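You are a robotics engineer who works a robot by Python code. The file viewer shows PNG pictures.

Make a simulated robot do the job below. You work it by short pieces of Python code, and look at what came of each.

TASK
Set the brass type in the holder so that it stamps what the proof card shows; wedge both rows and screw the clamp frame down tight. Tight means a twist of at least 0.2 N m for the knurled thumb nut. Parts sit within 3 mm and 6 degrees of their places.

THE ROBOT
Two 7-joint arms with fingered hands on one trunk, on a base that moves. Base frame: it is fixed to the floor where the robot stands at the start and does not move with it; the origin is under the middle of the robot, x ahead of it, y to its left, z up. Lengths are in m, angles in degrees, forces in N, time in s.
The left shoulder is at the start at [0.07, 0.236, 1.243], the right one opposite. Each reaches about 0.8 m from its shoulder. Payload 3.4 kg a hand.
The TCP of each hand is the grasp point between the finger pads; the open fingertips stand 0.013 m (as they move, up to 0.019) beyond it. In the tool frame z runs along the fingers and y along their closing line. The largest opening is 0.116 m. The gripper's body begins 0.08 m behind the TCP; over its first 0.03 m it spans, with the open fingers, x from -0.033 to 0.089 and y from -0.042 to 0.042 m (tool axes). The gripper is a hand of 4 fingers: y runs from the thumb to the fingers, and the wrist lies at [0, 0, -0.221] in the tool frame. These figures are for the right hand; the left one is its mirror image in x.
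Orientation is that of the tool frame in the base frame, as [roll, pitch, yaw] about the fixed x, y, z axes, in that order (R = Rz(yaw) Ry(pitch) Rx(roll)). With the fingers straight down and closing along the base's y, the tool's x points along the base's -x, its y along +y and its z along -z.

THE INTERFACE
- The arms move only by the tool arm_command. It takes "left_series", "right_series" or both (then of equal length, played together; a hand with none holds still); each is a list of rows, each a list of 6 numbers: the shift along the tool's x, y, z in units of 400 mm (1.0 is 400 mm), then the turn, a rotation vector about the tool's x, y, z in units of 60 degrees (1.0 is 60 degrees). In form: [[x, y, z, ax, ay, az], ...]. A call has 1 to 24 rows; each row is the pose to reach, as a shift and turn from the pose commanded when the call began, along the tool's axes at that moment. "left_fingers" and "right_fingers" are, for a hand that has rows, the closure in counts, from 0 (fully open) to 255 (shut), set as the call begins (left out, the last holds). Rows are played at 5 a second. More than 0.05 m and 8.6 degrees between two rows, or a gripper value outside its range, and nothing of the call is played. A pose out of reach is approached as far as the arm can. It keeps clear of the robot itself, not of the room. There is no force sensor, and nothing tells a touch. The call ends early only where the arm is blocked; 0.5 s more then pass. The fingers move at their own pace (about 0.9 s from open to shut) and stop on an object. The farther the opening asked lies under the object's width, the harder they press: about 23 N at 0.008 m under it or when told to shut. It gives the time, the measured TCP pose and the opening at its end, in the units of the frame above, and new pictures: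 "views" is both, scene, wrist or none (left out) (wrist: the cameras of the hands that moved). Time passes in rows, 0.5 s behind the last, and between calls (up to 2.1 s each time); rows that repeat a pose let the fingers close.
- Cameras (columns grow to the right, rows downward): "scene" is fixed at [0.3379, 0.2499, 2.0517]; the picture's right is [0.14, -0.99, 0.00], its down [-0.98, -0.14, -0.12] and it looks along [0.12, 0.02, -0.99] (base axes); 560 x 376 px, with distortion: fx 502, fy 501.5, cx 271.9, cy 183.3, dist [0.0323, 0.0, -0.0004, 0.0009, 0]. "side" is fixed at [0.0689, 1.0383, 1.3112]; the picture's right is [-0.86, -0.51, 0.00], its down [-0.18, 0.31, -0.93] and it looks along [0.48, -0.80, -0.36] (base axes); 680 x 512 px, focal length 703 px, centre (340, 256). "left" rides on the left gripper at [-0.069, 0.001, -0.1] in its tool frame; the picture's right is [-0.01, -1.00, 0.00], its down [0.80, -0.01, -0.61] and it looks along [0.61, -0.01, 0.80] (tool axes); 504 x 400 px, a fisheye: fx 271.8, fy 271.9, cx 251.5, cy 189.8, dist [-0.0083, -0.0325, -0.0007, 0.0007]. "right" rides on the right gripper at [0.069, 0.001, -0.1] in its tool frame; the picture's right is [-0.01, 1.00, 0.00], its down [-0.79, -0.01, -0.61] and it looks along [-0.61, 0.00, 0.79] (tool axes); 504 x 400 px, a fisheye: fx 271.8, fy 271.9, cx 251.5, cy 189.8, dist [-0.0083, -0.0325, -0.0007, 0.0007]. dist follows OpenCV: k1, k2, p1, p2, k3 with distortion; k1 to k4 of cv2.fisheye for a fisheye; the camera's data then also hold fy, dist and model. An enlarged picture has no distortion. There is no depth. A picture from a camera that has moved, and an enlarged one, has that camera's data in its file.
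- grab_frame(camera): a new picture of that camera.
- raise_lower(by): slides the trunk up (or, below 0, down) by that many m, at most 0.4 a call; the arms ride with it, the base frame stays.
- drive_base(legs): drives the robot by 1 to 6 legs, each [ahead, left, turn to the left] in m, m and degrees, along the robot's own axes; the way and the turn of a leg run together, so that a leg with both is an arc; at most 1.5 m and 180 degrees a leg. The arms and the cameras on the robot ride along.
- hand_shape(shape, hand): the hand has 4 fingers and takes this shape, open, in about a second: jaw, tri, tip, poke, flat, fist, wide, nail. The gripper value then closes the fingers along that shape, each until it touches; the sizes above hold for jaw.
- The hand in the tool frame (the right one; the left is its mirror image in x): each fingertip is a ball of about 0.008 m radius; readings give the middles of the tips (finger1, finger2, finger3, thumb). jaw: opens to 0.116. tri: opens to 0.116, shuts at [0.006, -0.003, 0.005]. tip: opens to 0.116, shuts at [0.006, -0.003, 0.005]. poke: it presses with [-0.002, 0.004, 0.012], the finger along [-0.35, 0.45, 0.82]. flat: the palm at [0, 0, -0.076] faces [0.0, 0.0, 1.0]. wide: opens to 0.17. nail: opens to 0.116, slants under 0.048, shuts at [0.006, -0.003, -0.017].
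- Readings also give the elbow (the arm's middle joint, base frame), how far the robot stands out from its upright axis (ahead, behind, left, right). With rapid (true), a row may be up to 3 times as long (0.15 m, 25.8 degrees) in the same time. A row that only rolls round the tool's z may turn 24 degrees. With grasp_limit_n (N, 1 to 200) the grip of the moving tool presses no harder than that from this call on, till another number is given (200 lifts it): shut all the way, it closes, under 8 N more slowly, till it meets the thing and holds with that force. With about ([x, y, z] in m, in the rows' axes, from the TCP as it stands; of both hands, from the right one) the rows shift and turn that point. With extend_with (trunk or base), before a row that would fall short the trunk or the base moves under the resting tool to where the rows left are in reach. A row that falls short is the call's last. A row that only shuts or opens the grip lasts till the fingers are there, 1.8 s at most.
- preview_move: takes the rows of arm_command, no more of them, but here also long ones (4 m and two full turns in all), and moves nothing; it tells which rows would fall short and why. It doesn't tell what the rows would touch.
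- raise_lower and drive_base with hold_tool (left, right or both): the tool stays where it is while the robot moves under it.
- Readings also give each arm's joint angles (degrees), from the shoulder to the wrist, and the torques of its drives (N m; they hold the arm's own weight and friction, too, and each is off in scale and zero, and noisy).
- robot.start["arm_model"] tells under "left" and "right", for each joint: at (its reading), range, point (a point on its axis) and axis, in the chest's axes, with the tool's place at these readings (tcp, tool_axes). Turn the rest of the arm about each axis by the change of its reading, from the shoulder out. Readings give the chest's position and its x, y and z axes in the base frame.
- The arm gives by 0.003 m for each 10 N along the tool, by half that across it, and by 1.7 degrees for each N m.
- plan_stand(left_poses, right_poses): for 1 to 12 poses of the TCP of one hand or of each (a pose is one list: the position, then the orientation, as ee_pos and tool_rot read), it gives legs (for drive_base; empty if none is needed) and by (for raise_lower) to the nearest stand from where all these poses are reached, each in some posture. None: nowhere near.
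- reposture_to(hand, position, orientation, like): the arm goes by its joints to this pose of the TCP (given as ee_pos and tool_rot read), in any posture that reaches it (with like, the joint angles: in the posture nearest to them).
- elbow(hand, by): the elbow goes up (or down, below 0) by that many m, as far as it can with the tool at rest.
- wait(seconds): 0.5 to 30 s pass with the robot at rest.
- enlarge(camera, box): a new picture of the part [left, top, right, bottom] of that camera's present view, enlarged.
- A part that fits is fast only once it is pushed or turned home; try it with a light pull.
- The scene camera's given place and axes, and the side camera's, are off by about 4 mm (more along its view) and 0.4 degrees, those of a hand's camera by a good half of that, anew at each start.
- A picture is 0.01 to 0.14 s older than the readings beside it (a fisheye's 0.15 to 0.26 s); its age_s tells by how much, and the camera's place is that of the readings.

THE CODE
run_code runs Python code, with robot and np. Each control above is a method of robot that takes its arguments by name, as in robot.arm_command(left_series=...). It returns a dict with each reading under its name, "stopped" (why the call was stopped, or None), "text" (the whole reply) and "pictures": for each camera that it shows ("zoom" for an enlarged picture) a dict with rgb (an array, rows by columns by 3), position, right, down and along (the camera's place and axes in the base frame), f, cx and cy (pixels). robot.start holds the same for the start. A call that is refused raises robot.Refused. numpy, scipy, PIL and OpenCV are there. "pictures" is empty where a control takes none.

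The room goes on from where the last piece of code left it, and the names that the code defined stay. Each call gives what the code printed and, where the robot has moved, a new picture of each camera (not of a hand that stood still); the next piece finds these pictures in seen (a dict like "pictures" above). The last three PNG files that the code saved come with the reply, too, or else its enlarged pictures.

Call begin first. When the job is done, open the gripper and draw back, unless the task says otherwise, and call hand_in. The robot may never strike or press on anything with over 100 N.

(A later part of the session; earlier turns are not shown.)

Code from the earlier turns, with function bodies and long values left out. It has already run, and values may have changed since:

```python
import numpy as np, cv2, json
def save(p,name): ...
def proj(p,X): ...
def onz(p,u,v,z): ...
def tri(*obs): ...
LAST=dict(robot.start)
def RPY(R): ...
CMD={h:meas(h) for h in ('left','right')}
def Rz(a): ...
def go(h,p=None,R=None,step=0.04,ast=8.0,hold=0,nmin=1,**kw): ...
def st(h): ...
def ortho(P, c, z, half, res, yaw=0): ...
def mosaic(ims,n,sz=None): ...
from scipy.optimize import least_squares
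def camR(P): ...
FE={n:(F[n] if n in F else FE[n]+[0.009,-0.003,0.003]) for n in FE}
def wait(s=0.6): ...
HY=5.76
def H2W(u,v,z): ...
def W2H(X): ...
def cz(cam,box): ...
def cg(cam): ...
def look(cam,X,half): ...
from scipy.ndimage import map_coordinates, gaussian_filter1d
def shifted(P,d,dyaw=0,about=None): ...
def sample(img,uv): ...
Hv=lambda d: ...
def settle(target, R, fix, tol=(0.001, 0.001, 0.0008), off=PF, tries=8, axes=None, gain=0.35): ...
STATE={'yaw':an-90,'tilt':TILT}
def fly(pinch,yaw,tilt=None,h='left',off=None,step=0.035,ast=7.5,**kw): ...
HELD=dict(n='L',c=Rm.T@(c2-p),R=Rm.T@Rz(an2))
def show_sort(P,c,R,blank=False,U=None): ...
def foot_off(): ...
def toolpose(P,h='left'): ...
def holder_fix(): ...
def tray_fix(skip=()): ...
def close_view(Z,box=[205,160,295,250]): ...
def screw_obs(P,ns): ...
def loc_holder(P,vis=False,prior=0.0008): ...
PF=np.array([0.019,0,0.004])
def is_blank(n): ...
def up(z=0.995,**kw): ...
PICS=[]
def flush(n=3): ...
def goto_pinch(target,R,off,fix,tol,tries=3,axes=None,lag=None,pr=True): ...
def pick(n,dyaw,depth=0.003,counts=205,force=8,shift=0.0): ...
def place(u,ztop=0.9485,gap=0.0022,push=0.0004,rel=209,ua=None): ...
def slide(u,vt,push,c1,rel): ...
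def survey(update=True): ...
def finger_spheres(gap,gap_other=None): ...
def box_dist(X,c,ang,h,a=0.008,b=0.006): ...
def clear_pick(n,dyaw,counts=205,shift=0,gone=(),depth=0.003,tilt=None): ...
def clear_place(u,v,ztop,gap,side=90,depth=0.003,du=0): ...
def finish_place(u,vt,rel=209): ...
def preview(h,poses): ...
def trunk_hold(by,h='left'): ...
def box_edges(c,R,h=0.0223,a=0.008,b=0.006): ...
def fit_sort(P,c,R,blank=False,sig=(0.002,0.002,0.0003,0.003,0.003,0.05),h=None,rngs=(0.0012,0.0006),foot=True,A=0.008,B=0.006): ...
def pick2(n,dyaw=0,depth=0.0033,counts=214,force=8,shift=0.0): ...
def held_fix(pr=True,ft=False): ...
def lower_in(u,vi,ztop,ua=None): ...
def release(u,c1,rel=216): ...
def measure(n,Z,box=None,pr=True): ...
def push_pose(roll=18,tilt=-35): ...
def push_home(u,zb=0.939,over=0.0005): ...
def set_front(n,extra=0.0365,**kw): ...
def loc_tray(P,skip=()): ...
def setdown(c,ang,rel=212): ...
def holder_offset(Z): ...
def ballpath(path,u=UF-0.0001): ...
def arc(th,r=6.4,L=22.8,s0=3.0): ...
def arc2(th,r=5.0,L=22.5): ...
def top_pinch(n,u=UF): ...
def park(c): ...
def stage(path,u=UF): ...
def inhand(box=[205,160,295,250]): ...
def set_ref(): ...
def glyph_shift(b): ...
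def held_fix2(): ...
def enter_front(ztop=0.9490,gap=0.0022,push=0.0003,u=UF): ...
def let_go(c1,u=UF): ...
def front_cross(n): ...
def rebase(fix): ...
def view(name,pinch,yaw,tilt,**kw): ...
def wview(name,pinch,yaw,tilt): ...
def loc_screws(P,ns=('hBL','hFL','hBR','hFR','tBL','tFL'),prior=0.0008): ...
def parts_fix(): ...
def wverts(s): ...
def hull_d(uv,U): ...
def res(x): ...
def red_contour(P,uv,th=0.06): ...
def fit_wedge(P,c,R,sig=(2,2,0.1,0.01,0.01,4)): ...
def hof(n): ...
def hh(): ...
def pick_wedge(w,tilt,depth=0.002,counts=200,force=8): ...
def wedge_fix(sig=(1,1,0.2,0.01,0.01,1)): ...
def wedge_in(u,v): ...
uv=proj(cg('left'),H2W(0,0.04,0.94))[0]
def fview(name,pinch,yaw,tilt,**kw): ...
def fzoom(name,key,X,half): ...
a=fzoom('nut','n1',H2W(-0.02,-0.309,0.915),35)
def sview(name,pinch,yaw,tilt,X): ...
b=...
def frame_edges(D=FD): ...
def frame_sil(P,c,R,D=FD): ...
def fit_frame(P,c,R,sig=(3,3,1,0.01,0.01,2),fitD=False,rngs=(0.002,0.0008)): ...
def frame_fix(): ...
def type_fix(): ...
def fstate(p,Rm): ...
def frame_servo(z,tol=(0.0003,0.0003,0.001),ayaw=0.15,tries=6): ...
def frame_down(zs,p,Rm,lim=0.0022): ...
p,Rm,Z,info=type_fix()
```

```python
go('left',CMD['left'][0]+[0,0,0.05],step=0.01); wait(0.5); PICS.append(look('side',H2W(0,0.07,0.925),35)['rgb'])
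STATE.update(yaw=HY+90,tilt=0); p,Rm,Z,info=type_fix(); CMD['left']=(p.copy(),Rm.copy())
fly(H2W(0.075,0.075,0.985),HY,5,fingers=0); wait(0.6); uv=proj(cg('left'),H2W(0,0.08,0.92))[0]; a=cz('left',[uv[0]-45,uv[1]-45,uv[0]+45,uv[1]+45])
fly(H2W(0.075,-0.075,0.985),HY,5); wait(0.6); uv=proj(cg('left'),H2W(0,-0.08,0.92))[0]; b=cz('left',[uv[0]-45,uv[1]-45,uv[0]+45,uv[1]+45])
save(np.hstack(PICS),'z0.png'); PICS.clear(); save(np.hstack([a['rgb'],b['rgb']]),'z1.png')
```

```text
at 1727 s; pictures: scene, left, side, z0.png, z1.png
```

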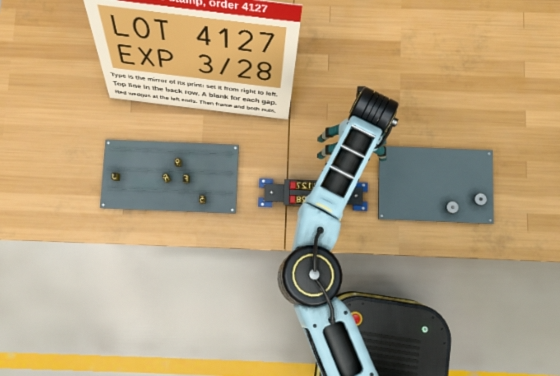

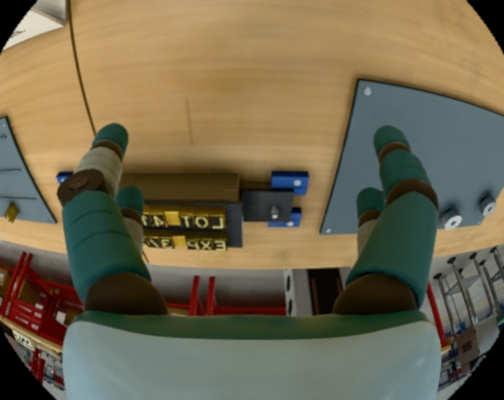

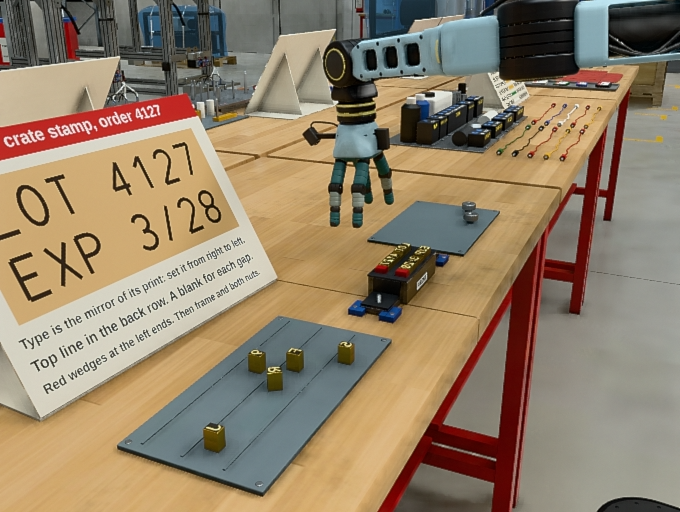

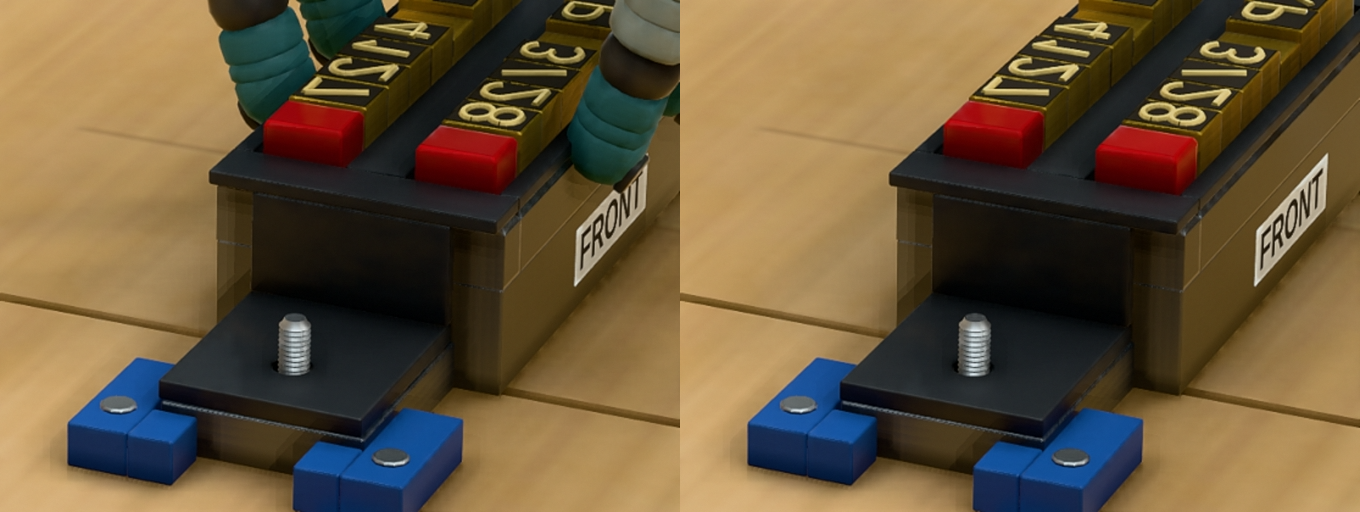

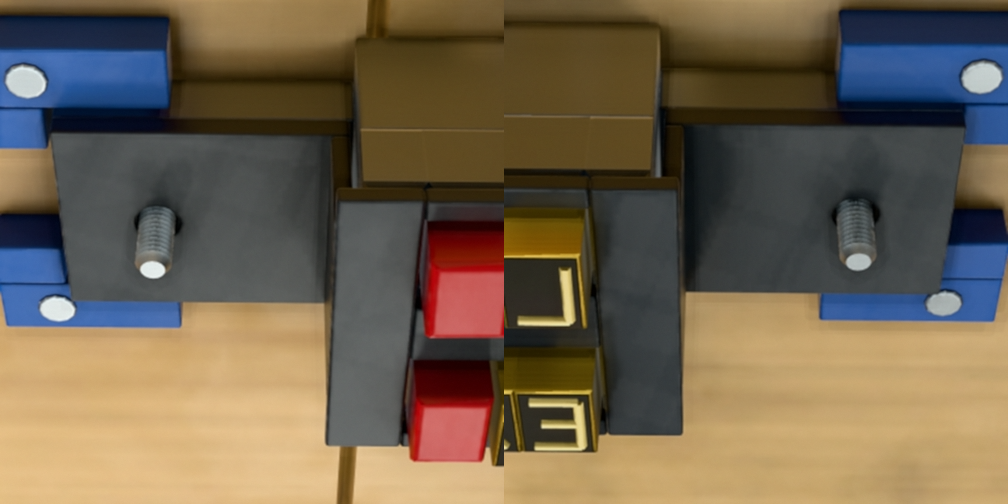

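```python
print([ (j['range']) for j in robot.start['arm_model']['left']['joints']] if 'joints' in robot.start['arm_model']['left'] else robot.start['arm_model']['left'])
def circ_obs(P,c,r,R=np.eye(3),rng=0.0015,sign=-1,n=72,ch=1):
    img=cv2.GaussianBlur(P['rgb'].astype(np.float32),(0,0),0.8); a=np.arange(n)*2*np.pi/n; N=np.c_[np.cos(a),np.sin(a),0*a]@R.T
    t=np.arange(-rng-0.0006,rng+0.00061,0.00005); uv=proj(P,(c+N[:,None]*(r+t)[None,:,None]).reshape(-1,3)).reshape(n,len(t),2)
    col=sample(img,uv); g=gaussian_filter1d(col[...,ch],3,axis=1,order=1); g=np.abs(g) if sign==0 else sign*g; g[:,:12]=0; g[:,-12:]=0; j=g.argmax(1); I=np.arange(n)
    ci=col[I,j-10]; co=col[I,j+10]; green=lambda q:(q[:,1]-q[:,0])>0.36*q[:,1]
    ok=(g[I,j]>0.8)&~green(ci)&~green(co); return uv[I,j][ok]
def circ_res(P,U,c,r,R=np.eye(3)):
    d=np.c_[(U[:,0]-P['cx'])/P['f'],(U[:,1]-P['cy'])/P['f'],np.ones(len(U))]@camR(P).T; o=np.array(P['position']); n=R[:,2]
    Y=o+d*(((c-o)@n)/(d@n))[:,None]; return np.linalg.norm(Y-c,axis=1)-r
N1=H2W(-0.020,-0.309,0.924); N2=H2W(0.003,-0.370,0.924); NV=[]
up(1.0)
for pin,yw,tl in ((N1+[0.005,-0.02,0.045],HY+20,-35),(N1+[0.02,-0.01,0.04],HY+70,0)):
    fly(pin,yw,tl); wait(0.6); Z=cz('left',[70,0,430,320]); dd,info=loc_screws(Z,('tBL','tFL')); print(dd,info); Z=shifted(Z,dd); row=[]
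    for X in (N1,N2):
        uv=proj(cg('left'),X)[0]; b=close_view(Z,[uv[0]-35,uv[1]-35,uv[0]+35,uv[1]+35]); row.append(b); PICS.append(b['rgb'])
    NV.append(row)
st('left'); save(mosaic(PICS,2),'z0.png'); PICS.clear(); NS=look('side',N1+[0.012,-0.03,-0.006],22); save(NS,'z1.png')
```

```text
{'at': [23.39, 101.21, 3.14, 116.83, -67.72, 108.46, -61.52], 'range': [[-66.0, 170.0], [-23.0, 147.0], [-147.0, 147.0], [2.0, 144.0], [-164.0, 164.0], [-115.0, 115.0], [-172.0, 172.0]], 'point': [[0.0677, 0.1671, 0.0005], [0.0677, 0.234, 0.0006], [0.0613, 0.3145, 0.0154], [0.0721, 0.5019, 0.0626], [0.1626, 0.4829, 0.1039], [0.3345, 0.3894, 0.1695], [0.3347, 0.3895, 0.1145]], 'axis': [[0.0, -1.0, -0.0017], [0.9171, -0.0007, 0.3987], [0.0775, -0.9806, -0.1799], [0.4408, 0.1956, -0.8761], [-0.833, 0.4528, -0.318], [0.4766, 0.8791, 0.0034], [-0.0028, -0.0023, 1.0]], 'slides': [False, False, False, False, False, False, False], 'tcp': [0.3352, 0.3899, -0.0519], 'tool_axes': [[-1.0, -0.0002, -0.0028], [-0.0002, 1.0, 0.0023], [0.0028, 0.0023, -1.0]]}
[-0.0013 -0.0001  0.0001] {'n': 2, 'res': 0.06}
[0. 0. 0.] {'n': 0, 'res': -1}
left t 1733.8 pos [ 0.511  -0.1312  0.9664] yaw 75.7 err [ 1.2  1.  -1.6] [ 0.1  0.1 -0.1] gap 0.1155 J [75.9, 22.2, -86.0, 80.6, -102.8, 86.5, 44.3]
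at 1734 s; pictures: scene, left, side, z0.png, z1.png
```

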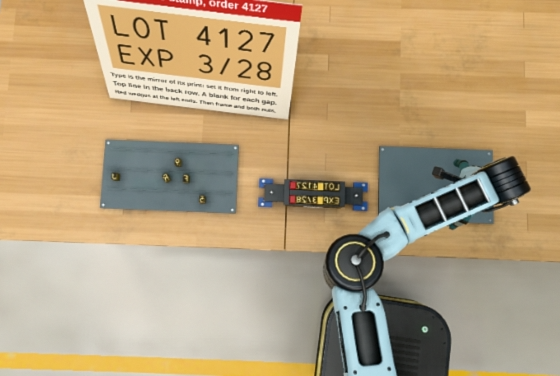

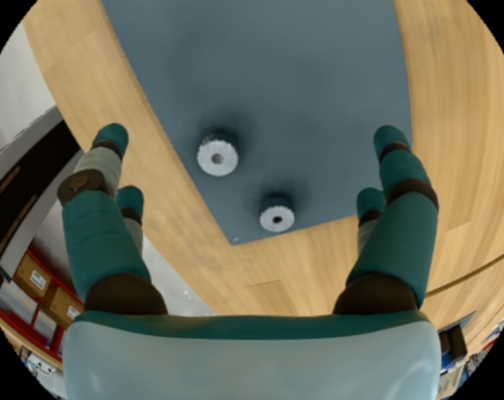

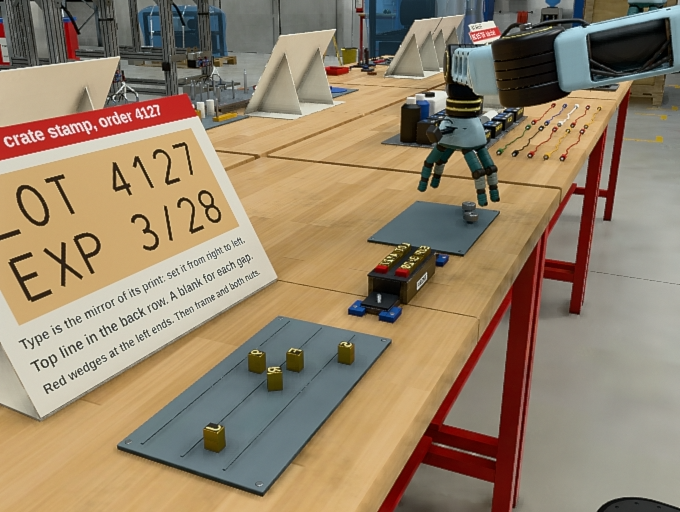

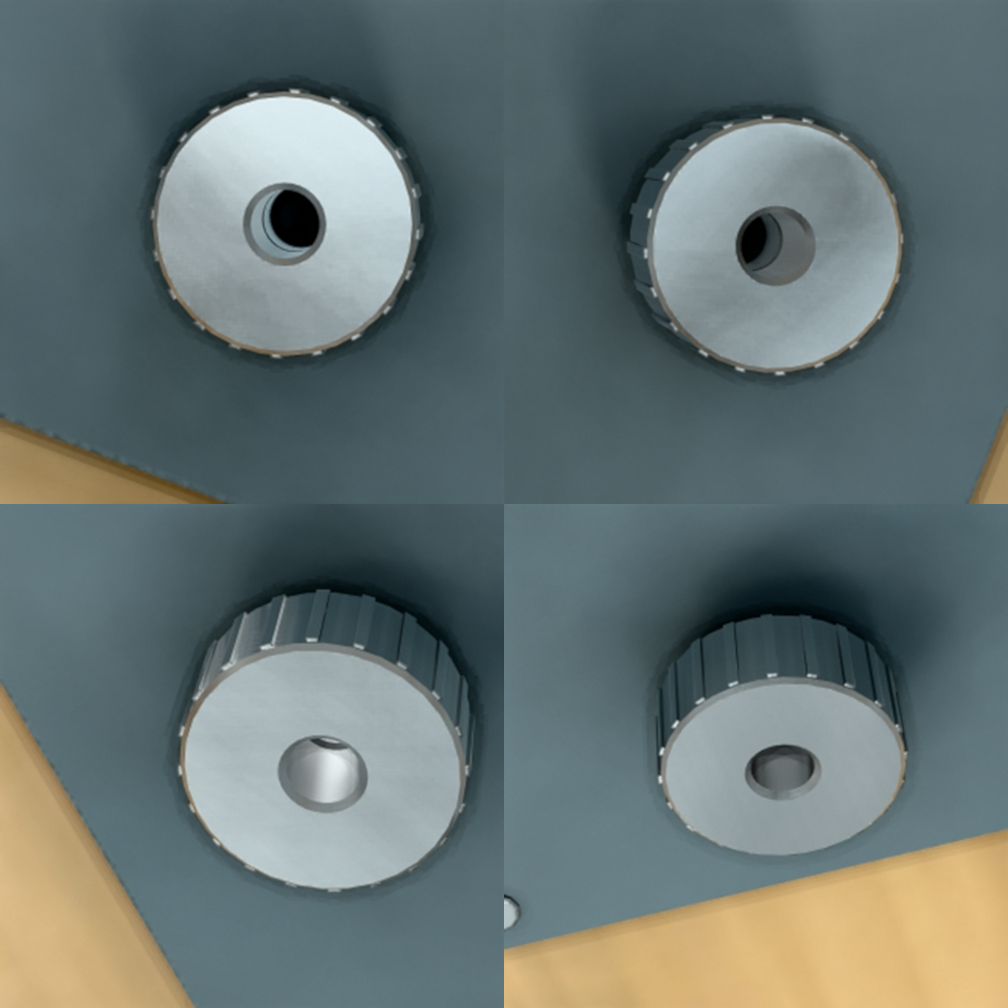

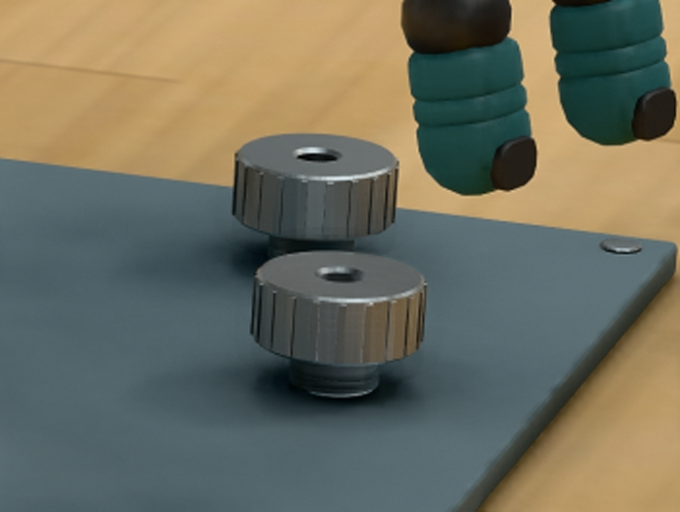

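```python
for j,(a,b) in enumerate((((285,224),(323,270)),((272,246),(279,268)))):
    X,r=tri((NV[0][j],*a),(NV[1][j],*b)); print((W2H(X)*1000).round(1),np.round(np.array(r)*1000,2))
    for P,q in ((NV[0][j],a),(NV[1][j],b)):
        c=onz(P,*q,0.9238)
        for r0,sg in ((0.0130,-1),(0.0041,1)):
            U=circ_obs(P,c,r0,rng=0.0008,sign=sg); s=least_squares(lambda x:circ_res(P,U,c+np.r_[x[:2],0]*1e-3,r0+x[2]*1e-3)*1e4,np.zeros(3),loss='soft_l1'); print('  ',(W2H(c)*1000).round(1),len(U),s.x.round(2),np.median(np.abs(s.fun)).round(2))
```

```text
[ -16.5 -310.7  924.4] [1.02 1.02]
   [ -17.5 -310.2  923.8] 72 [-0.26  0.   -0.35] 0.81
   [ -17.5 -310.2  923.8] 70 [-0.04  0.08 -0.03] 0.13
   [ -15.7 -311.4  923.8] 72 [-0.07  0.07 -0.47] 1.12
   [ -15.7 -311.4  923.8] 72 [-0.06 -0.05 -0.06] 0.21
[   4.1 -373.1  924.2] [0.9 0.9]
   [   3.2 -372.9  923.8] 72 [ 0.01 -0.03 -0.41] 0.74
   [   3.2 -372.9  923.8] 72 [ 0.01  0.09 -0.03] 0.11
   [   4.8 -373.8  923.8] 72 [-0.01  0.47 -0.12] 0.49
   [   4.8 -373.8  923.8] 71 [-0.09 -0.05 -0.08] 0.37
at 1734 s; pictures: none, as the robot has not moved
```

```python
def fit_nut(P,c,R=np.eye(3),rngs=(0.0022,0.001,0.0005)):
    # coarse: dark bore in a bright ring, then the bore's edge
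    im,X=ortho(P,c,c[2],0.012,0.0001); g=im[...,1].astype(np.float32); yy,xx=np.mgrid[-55:56,-55:56]; rr=np.hypot(xx,yy)
    k1=((rr>33)&(rr<39)).astype(np.float32); k2=((rr>42)&(rr<48)).astype(np.float32); s=cv2.filter2D(g,-1,k2/k2.sum()-k1/k1.sum())
    s[:60]=s[-60:]=-99; s[:,:60]=s[:,-60:]=-99; i,j=np.unravel_index(s.argmax(),s.shape); c1=X[i,j].copy(); sc=float(s.max())
    for rng in (0.0007,0.0004):
        U=circ_obs(P,c1,0.00405,R,rng=rng,sign=1)
        if len(U)<15: return c1,dict(n=len(U),sc=round(sc),res=9),P['rgb']
        f=least_squares(lambda x:circ_res(P,U,c1+R@np.r_[x,0]*1e-3,0.00405,R)*1e4,np.zeros(2),loss='soft_l1'); c1=c1+R@np.r_[f.x,0]*1e-3
    im=P['rgb'].copy(); a=np.linspace(0,2*np.pi,60); N=np.c_[np.cos(a),np.sin(a),0*a]@R.T
    for r,z in ((0.00405,0),(0.0127,0),(0.0133,-0.0106)): cv2.polylines(im,[proj(P,c1+N*r+R[:,2]*z).round().astype(np.int32)],False,(255,0,0))
    return c1,dict(n=len(U),sc=round(sc),res=round(float(np.median(np.abs(f.fun)))/10,2)),im
def pick_nut(c,yaw,off,depth=0.003,force=10):
    up(); fly(np.r_[c[:2],0.985],yaw,0,off=off,fingers=172); fly(c+[0,0,0.016],yaw,0,off=off,step=0.015); R=CMD['left'][1]; S={}
    def fix():
        wait(0.6); Z=cz('left',[70,0,430,320]); dd,info=loc_screws(Z,('tBL','tFL','tBR','tFR')); uv=proj(cg('left'),c)[0]
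        b=shifted(cz('left',[uv[0]-45,uv[1]-45,uv[0]+45,uv[1]+45]),[0,0,dd[2]]); c1,inf,S['im']=fit_nut(b,c)
        if inf['res']>0.1: PICS.append(S['im']); raise RuntimeError('nut not found')
        b=shifted(b,c-c1); p,Rm=toolpose(b); S['box']=[uv[0]-45,uv[1]-45,uv[0]+45,uv[1]+45]; return p,Rm,b,(info,inf,((c-c1)*1000).round(1))
    p,Rm,b,info=fix(); print(info,Hv(p-CMD['left'][0])); CMD['left']=(p.copy(),CMD['left'][1])
    p,Rm,b,ea=goto_pinch(c-[0,0,depth],R,off,fix,(0.0005,0.0007,0.0007),axes=Rz(yaw),tries=6); PICS.append(S['im'])
    c0=Rm.T@(c-p); R0=Rm.T.copy()
    go('left',fingers=255,grasp_limit_n=force,hold=1); p,Rm,b,info=fix(); PICS.append(S['im']); print(LAST['left_fingertips'],info)
    c1=Rm.T@(c-p); print((c0*1000).round(1),(c1*1000).round(1))
    go('left',CMD['left'][0]+[0,0,0.02],step=0.004); wait(0.6); b=cz('left',S['box']); p,Rm=toolpose(b); cc=np.r_[c1[:2],(c0[2]+c1[2])/2]
    c2,inf,im=fit_nut(b,p+Rm@cc); PICS.append(im); HELD.update(n='nut',c=Rm.T@(c2-p),R=R0,box=S['box']); print(inf,(HELD['c']*1000).round(1))
FE['tBR'][:2]+=(Rz(HY)@[-0.0005,0.0003,0])[:2]
N1=H2W(-0.0170,-0.3107,0.9238); N2=H2W(0.0037,-0.3732,0.9238)
try: pick_nut(N1,HY+70,PF)
finally: save(np.hstack(PICS),'z0.png'); PICS.clear()
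save(look('side',N1+[0,0,0.015],22),'z1.png')
```

```text
({'n': 0, 'res': -1}, {'n': 72, 'sc': 85, 'res': 0.01}, array([-0.6, -0.6,  0. ])) [ 2.62 -0.45 -2.23]
   err [-0.2  0.3 -0.7] tries 2 ({'n': 0, 'res': -1}, {'n': 72, 'sc': 64, 'res': 0.01}, array([ 0.3, -0.3,  0. ]))
[[-0.0194, 0.0064, 0.0046], [0.0187, 0.0182, 0.0039], [0.0192, -0.0184, 0.0041], [-0.0187, -0.0043, 0.0038]] ({'n': 0, 'res': -1}, {'n': 72, 'sc': 85, 'res': 0.0}, array([0.6, 0. , 0. ]))
[18.8 -0.3  0.3] [19.2  0.   0.2]
{'n': 72, 'sc': 102, 'res': 0.01} [19.2  0.   0.2]
at 1745 s; pictures: scene, left, side, z0.png, z1.png
```

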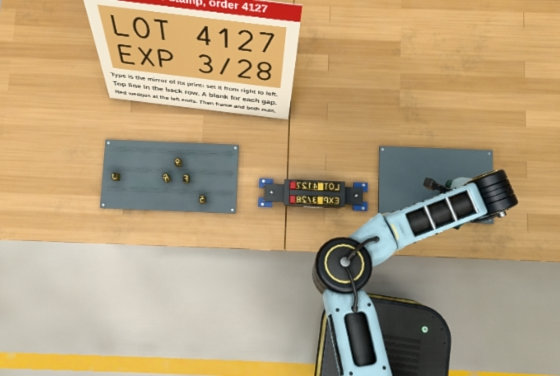

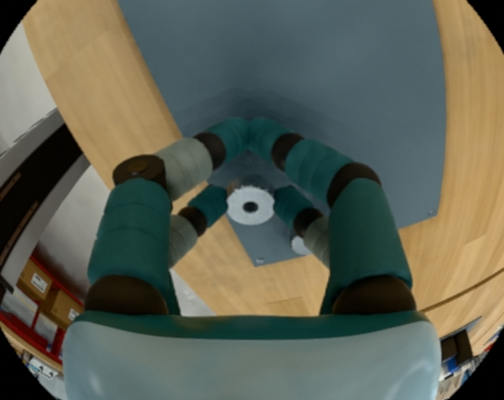

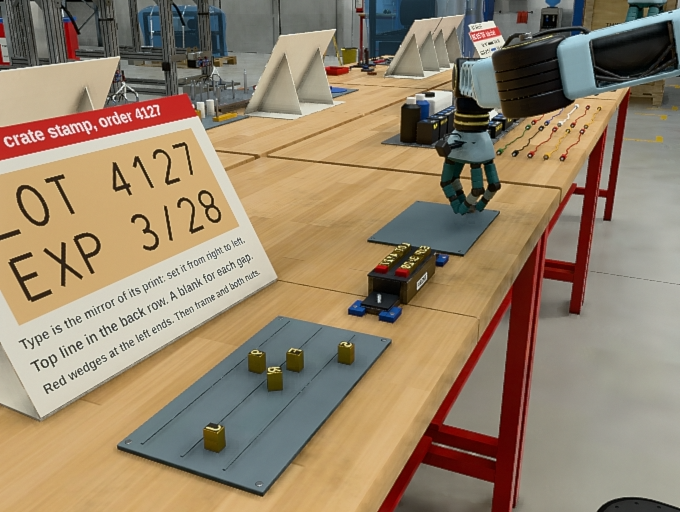

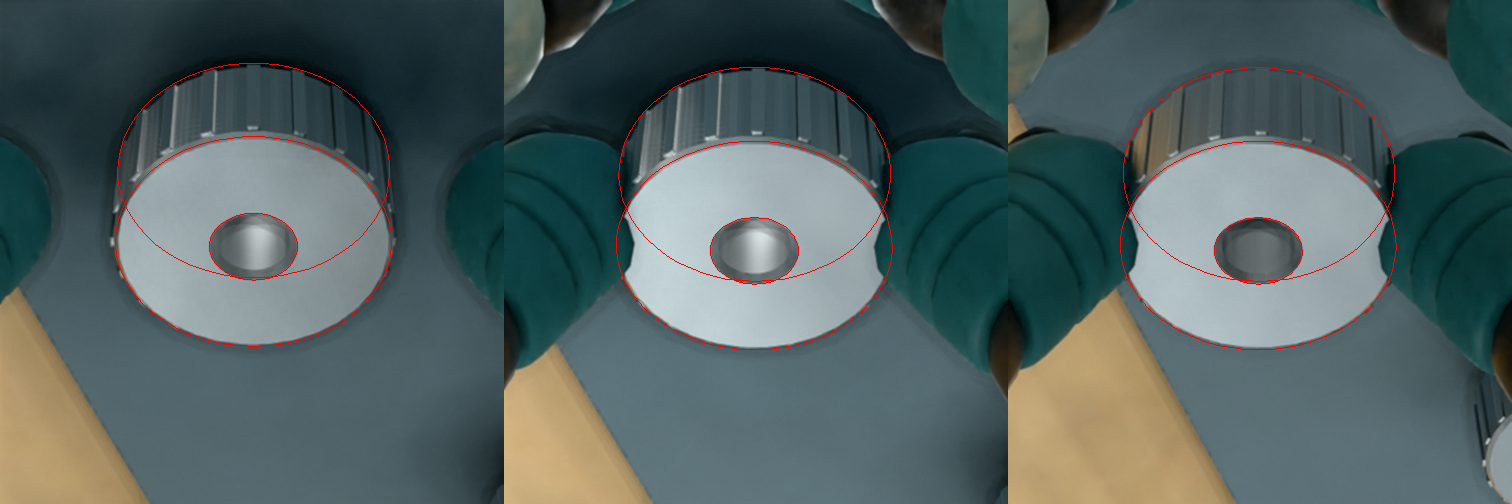

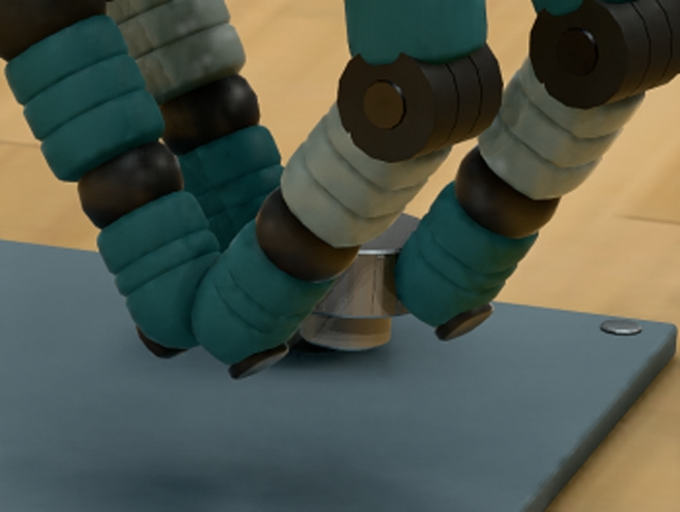

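```python
def find_stud(P,X0):
    im,X=ortho(P,X0,X0[2],0.007,0.00005); g=cv2.GaussianBlur(im[...,2].astype(np.float32),(0,0),1.5); yy,xx=np.mgrid[-52:53,-52:53]; rr=np.hypot(xx,yy)
    k1=((rr>28)&(rr<38)).astype(np.float32); k2=((rr>42)&(rr<50)).astype(np.float32); s=cv2.filter2D(g,-1,k1/k1.sum()-k2/k2.sum())
    s[:55]=s[-55:]=-99; s[:,:55]=s[:,-55:]=-99; i,j=np.unravel_index(s.argmax(),s.shape); cv2.circle(im,(int(j),int(i)),40,(255,0,0),1); return X[i,j],float(s.max()),im
def end_fix(side):
    wait(0.6); Z=cz('left',[100,10,400,310]); dd,info=loc_screws(Z,('hBL','hFL') if side>0 else ('hBR','hFR')); Z=shifted(Z,dd); p,R=toolpose(Z); return p,R,Z,info
STUD={1:H2W(0.00015,0.0959,0.9245),-1:H2W(0.0003,-0.0962,0.9245)}
go('left',CMD['left'][0]+[0,0,0.05],step=0.012); off=HELD['c']
fly(STUD[1]+[0,0,0.07],HY+90,0,off=off,step=0.025)
for yw in (90,135):
    fly(STUD[1]+[0,0,0.018+0.02],HY+yw,0,off=off,step=0.012); p,Rm,Z,info=end_fix(1); b=close_view(Z,[205,140,295,230]); X,sc,im=find_stud(b,STUD[1])
    print(yw,info,(W2H(X)*1000).round(2),round(sc),'nut',(W2H(p+Rm@off)*1000).round(1),'lag',Hv(p-CMD['left'][0])); st('left'); PICS+= [Z['rgb'],b['rgb'],cv2.resize(im,(504,504))]
save(mosaic(PICS,3),'z0.png'); PICS.clear()
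```

```text
90 {'n': 1, 'res': 0.04} [ -0.09  96.3  924.5 ] 84 nut [ -0.2  97.3 964.8] lag [-0.39  1.4   2.31]
left t 1753.0 pos [0.4628 0.2836 0.966 ] yaw 95.9 err [0.2 0.2 3.3] [0.1 0.2 0.1] gap 0.0029 J [67.5, 75.7, -78.1, 83.1, -94.3, 79.6, 13.3]
135 {'n': 1, 'res': 0.03} [ -3.51  98.25 924.5 ] 42 nut [ -1.4  97.5 964.7] lag [-1.6   1.52  2.31]
left t 1755.2 pos [0.4466 0.2755 0.9652] yaw 141.1 err [-3.  -1.   2.5] [0.3 0.1 0.3] gap 0.0029 J [70.3, 78.8, -82.5, 88.7, -93.9, 78.0, 61.3]
at 1755 s; pictures: scene, left, side, z0.png
```

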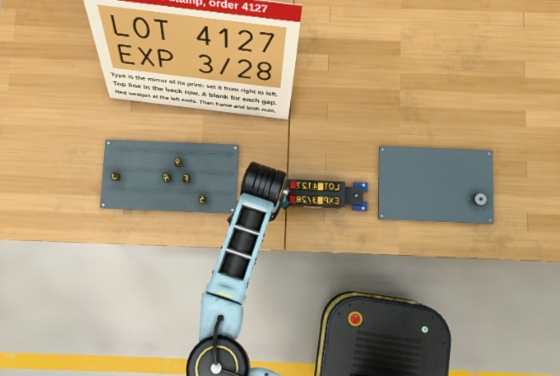

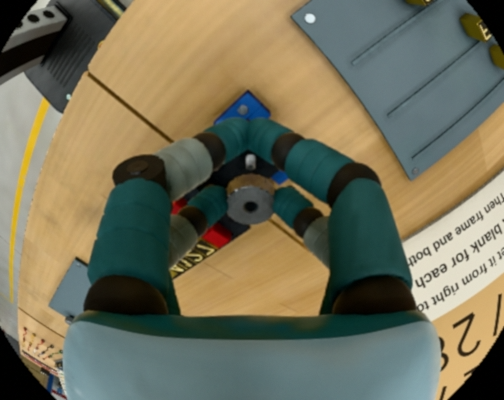

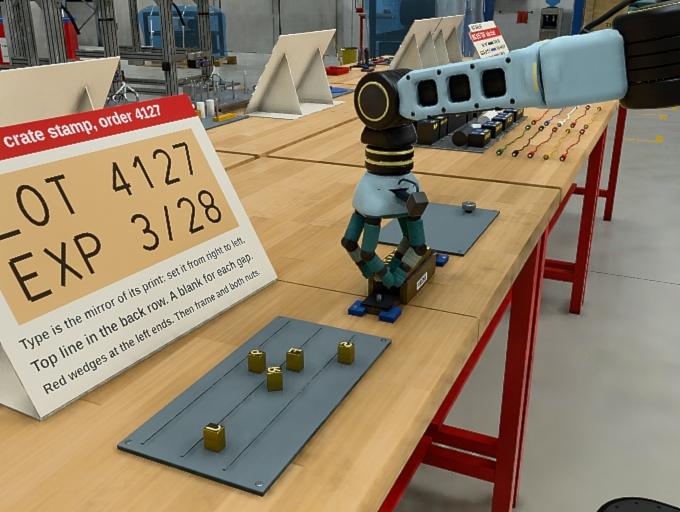

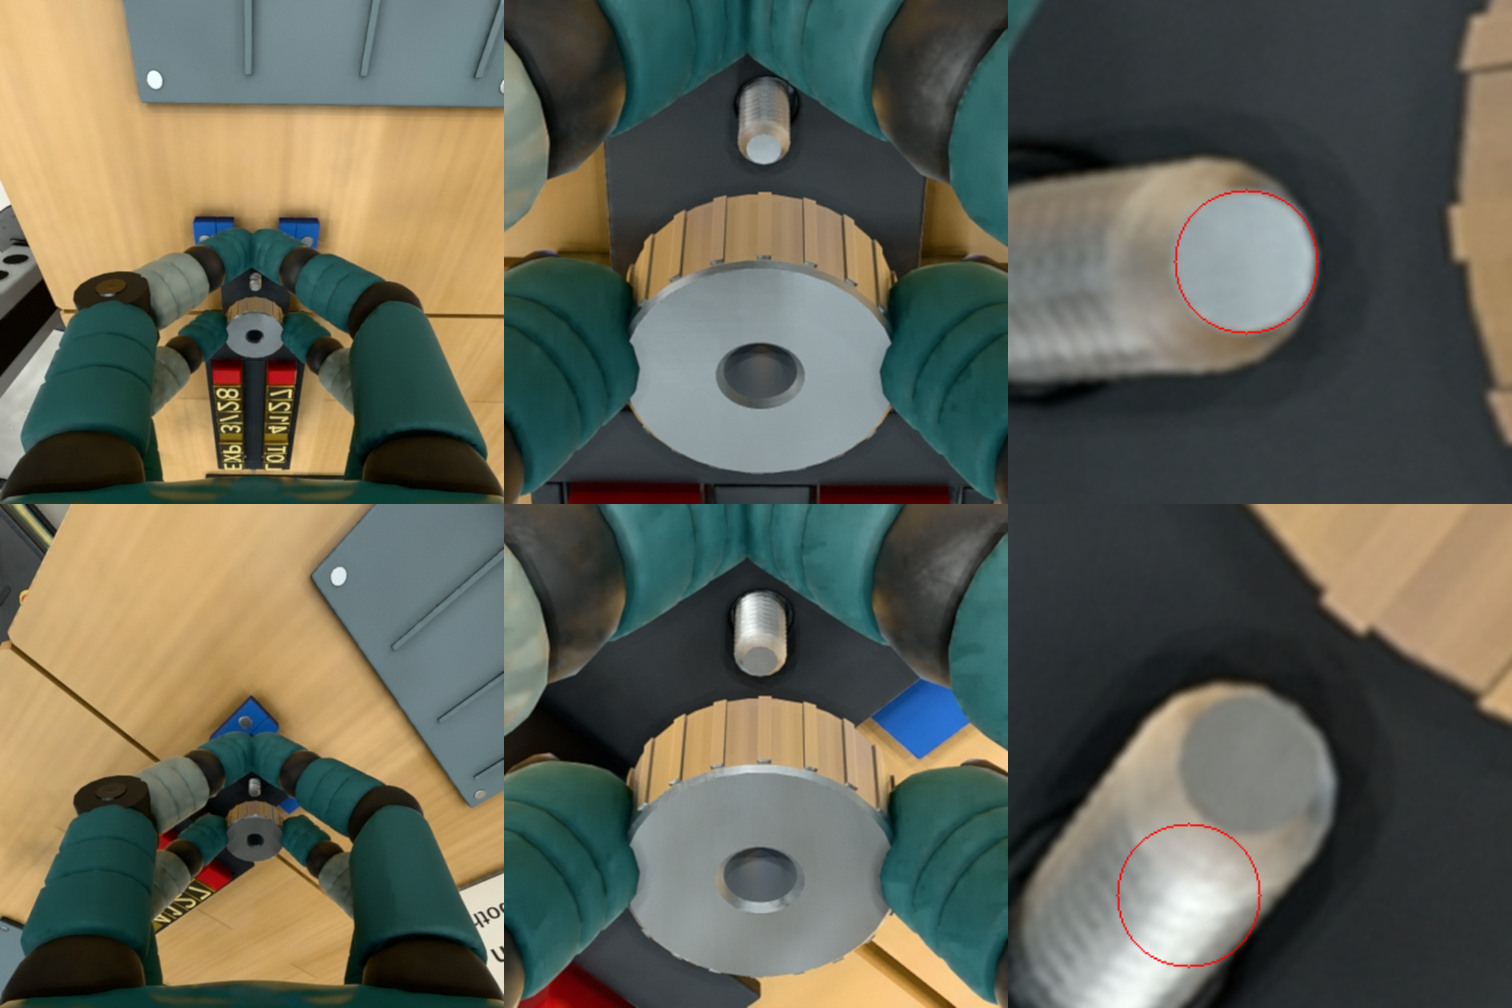

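```python
STUD[1]=H2W(0.0,0.0961,0.9245)
def end_fix(side):
    wait(0.6); Z=cz('left',[70,0,430,320]); dd,info=loc_screws(Z,('hBL','hFL','yFR','yBR') if side>0 else ('hBR','hFR','tFL','tBL','hBL','hFL')); Z=shifted(Z,dd); p,R=toolpose(Z); return p,R,Z,info
def nut_state(side,pic=True):
    p,Rm,Z,info=end_fix(side); b=close_view(Z,HELD['box']); c0=p+Rm@HELD['c']; c1,inf,im=fit_nut(b,c0)
    print('   nut top',(W2H(c0)*1000).round(1),'seen-held (tool)',(Rm.T@(c1-c0)*1000).round(1)[:2],inf['res'],'lag',Hv(p-CMD['left'][0]),info['n'],'T7',LAST['left_joint torques'][6])
    if pic: PICS.append(im); 
    return p,Rm,c0,c1
fly(STUD[1]+[0,0,0.028],HY+150,0,off=off,step=0.005); R=CMD['left'][1]; p,Rm,Z,info=end_fix(1)
p,Rm,Z,ea=goto_pinch(STUD[1]+[0,0,0.0205],R,off,lambda:end_fix(1),(0.0003,0.0003,0.0007),axes=Rz(HY),lag=p-CMD['left'][0],tries=8); lag0=p-CMD['left'][0]
SP=[look('side',STUD[1]+[0,0,0.004],18)['rgb']]
for z in (0.9425,0.941,0.9395):
    c=p+Rm@off; d=np.r_[0.5*(STUD[1]-c)[:2],z-(CMD['left'][0]+lag0+Rm@off)[2]]; go('left',CMD['left'][0]+d,step=0.001); p,Rm,c0,c1=nut_state(1); SP.append(look('side',STUD[1]+[0,0,0.004],18)['rgb'])
    if (p-CMD['left'][0]-lag0)[2]>0.0013: print('touch'); break
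save(np.hstack(PICS),'z0.png'); PICS.clear(); save(mosaic(SP,2),'z1.png')
```

```text
err [-0.8 -0.4  0.4] tries 8 {'n': 1, 'res': 0.04}
   nut top [  0.3  96.1 942.4] seen-held (tool) [-0.7  0.9] 0.15 lag [-1.45  1.32  3.13] 1 T7 0.02
   nut top [ -0.5  96.7 940.1] seen-held (tool) [-0.9  1. ] 0.16 lag [-2.14  1.95  2.38] 1 T7 0.03
   nut top [  0.9  96.2 938.2] seen-held (tool) [-0.7  1. ] 0.15 lag [-0.96  1.67  2.04] 1 T7 0.01
at 1769 s; pictures: scene, left, side, z0.png, z1.png
```

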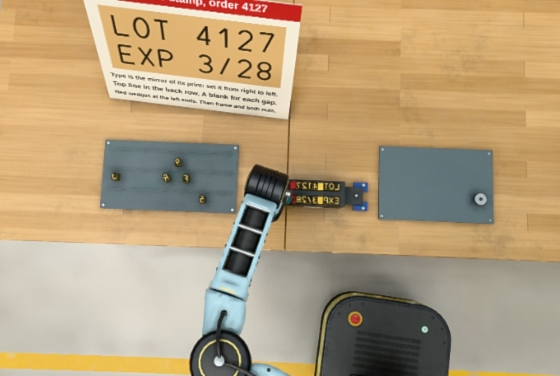

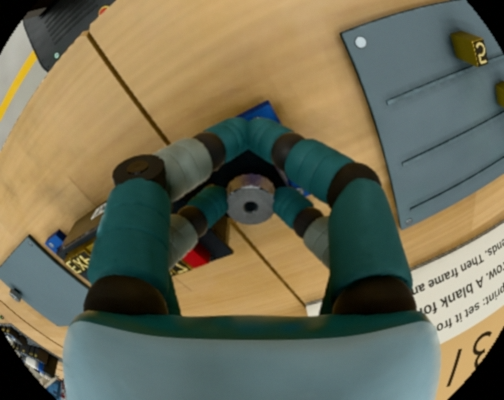

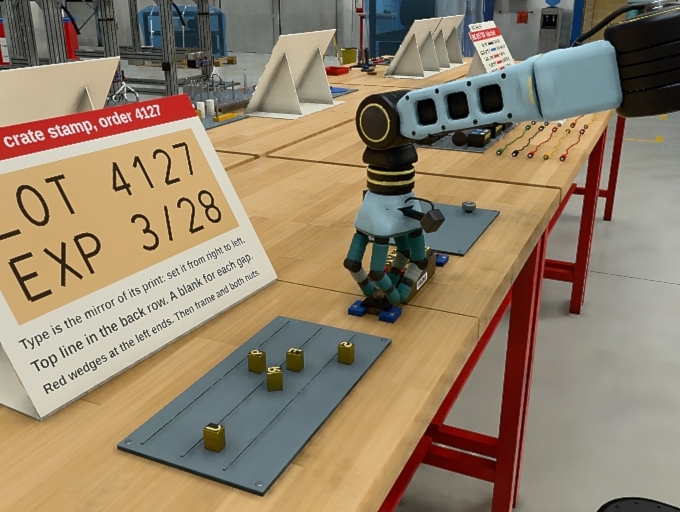

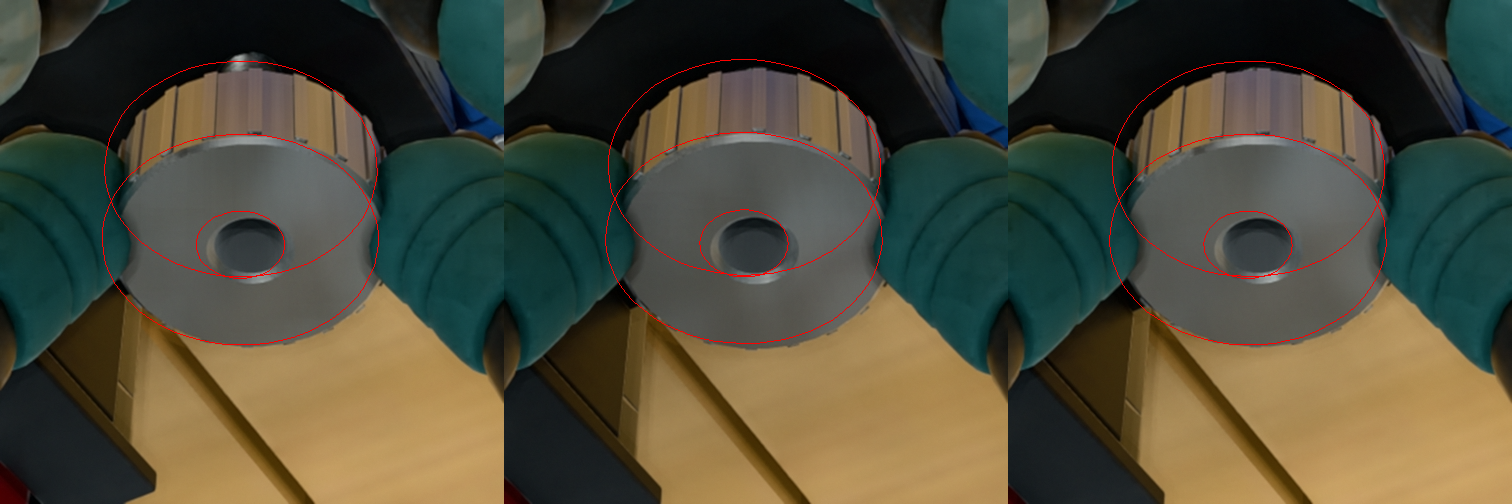

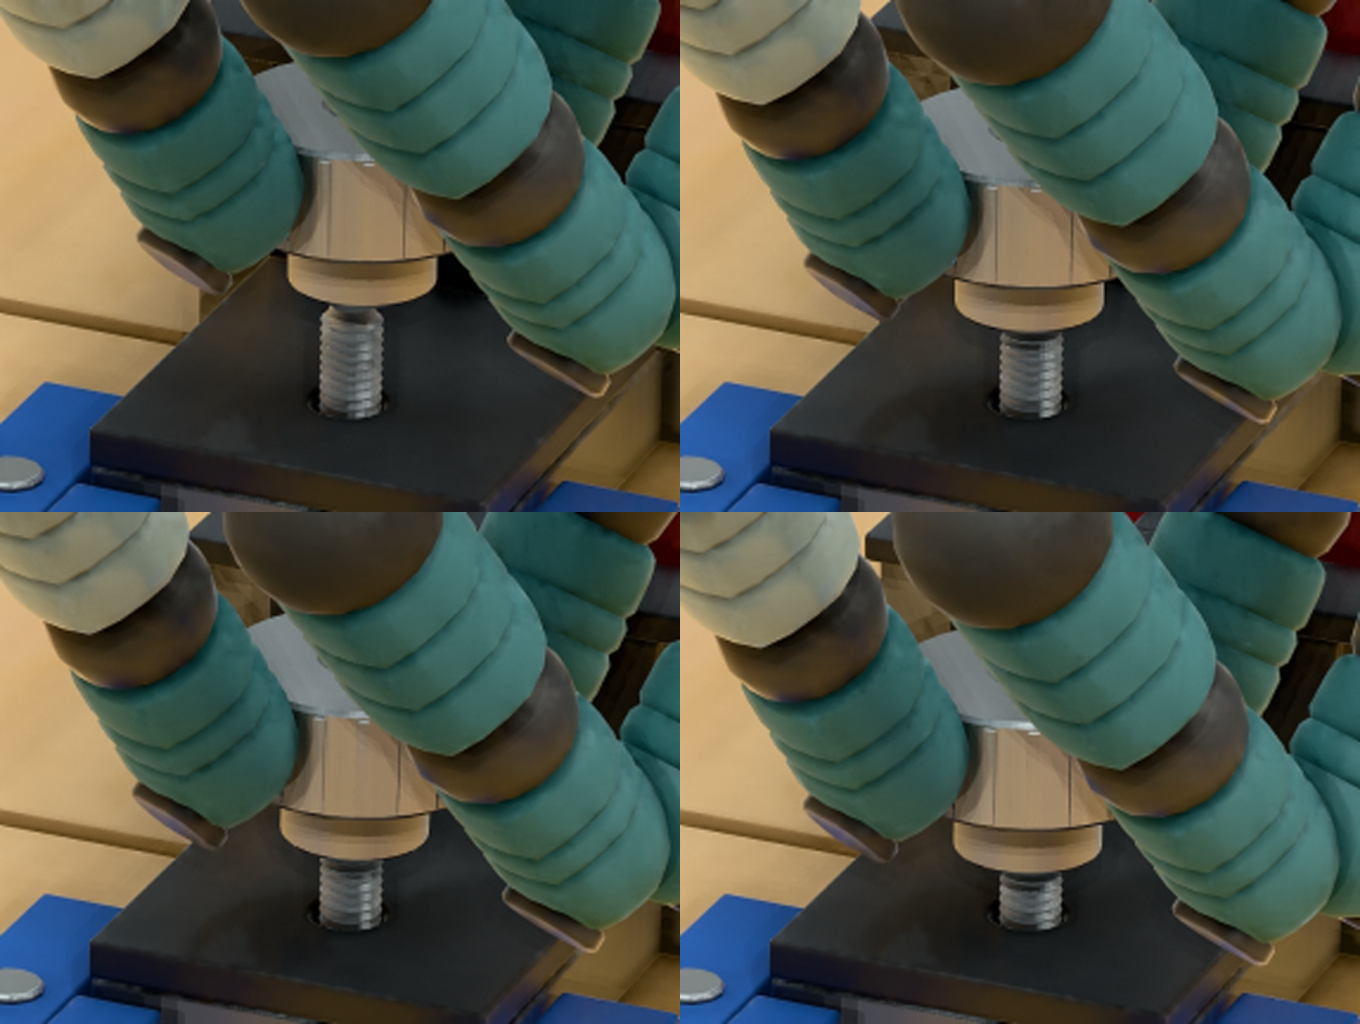

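```python
SBOX=None
def side_stud():
    global SBOX
    if SBOX is None:
        uv=proj(cg('side'),STUD[1]+[0,0,0.002])[0]; SBOX=[int(uv[0]-24),int(uv[1]-18),int(uv[0]+24),int(uv[1]+18)]
    return cz('side',SBOX)
SP=[side_stud()['rgb']]
for k in range(3):
    go('left',CMD['left'][0]+[0,0,-0.0012],step=0.001); p,Rm,c0,c1=nut_state(1,False); SP.append(side_stud()['rgb']); print(LAST['left_joint torques'])
    if (p-CMD['left'][0]-lag0)[2]>0.0010: print('touch'); break
save(mosaic(SP,2),'z1.png')
```

```text
nut top [  0.2  95.6 937. ] seen-held (tool) [-1.3  0.9] 0.13 lag [-1.72  1.11  2.04] 1 T7 0.06
[6.71, 3.9, 7.03, 1.36, 0.11, -0.37, 0.06]
   nut top [  0.4  95.5 936.6] seen-held (tool) [-1.2  0.8] 0.13 lag [-1.49  1.04  2.75] 1 T7 0.06
[6.3, 3.35, 6.62, 0.77, -0.07, -0.65, 0.06]
   nut top [  0.6  95.4 935.9] seen-held (tool) [-0.8  0.9] 0.15 lag [-1.26  0.96  3.27] 1 T7 0.06
[6.03, 3.53, 5.97, 0.53, -0.07, -0.7, 0.06]
at 1773 s; pictures: scene, left, side, z1.png
```

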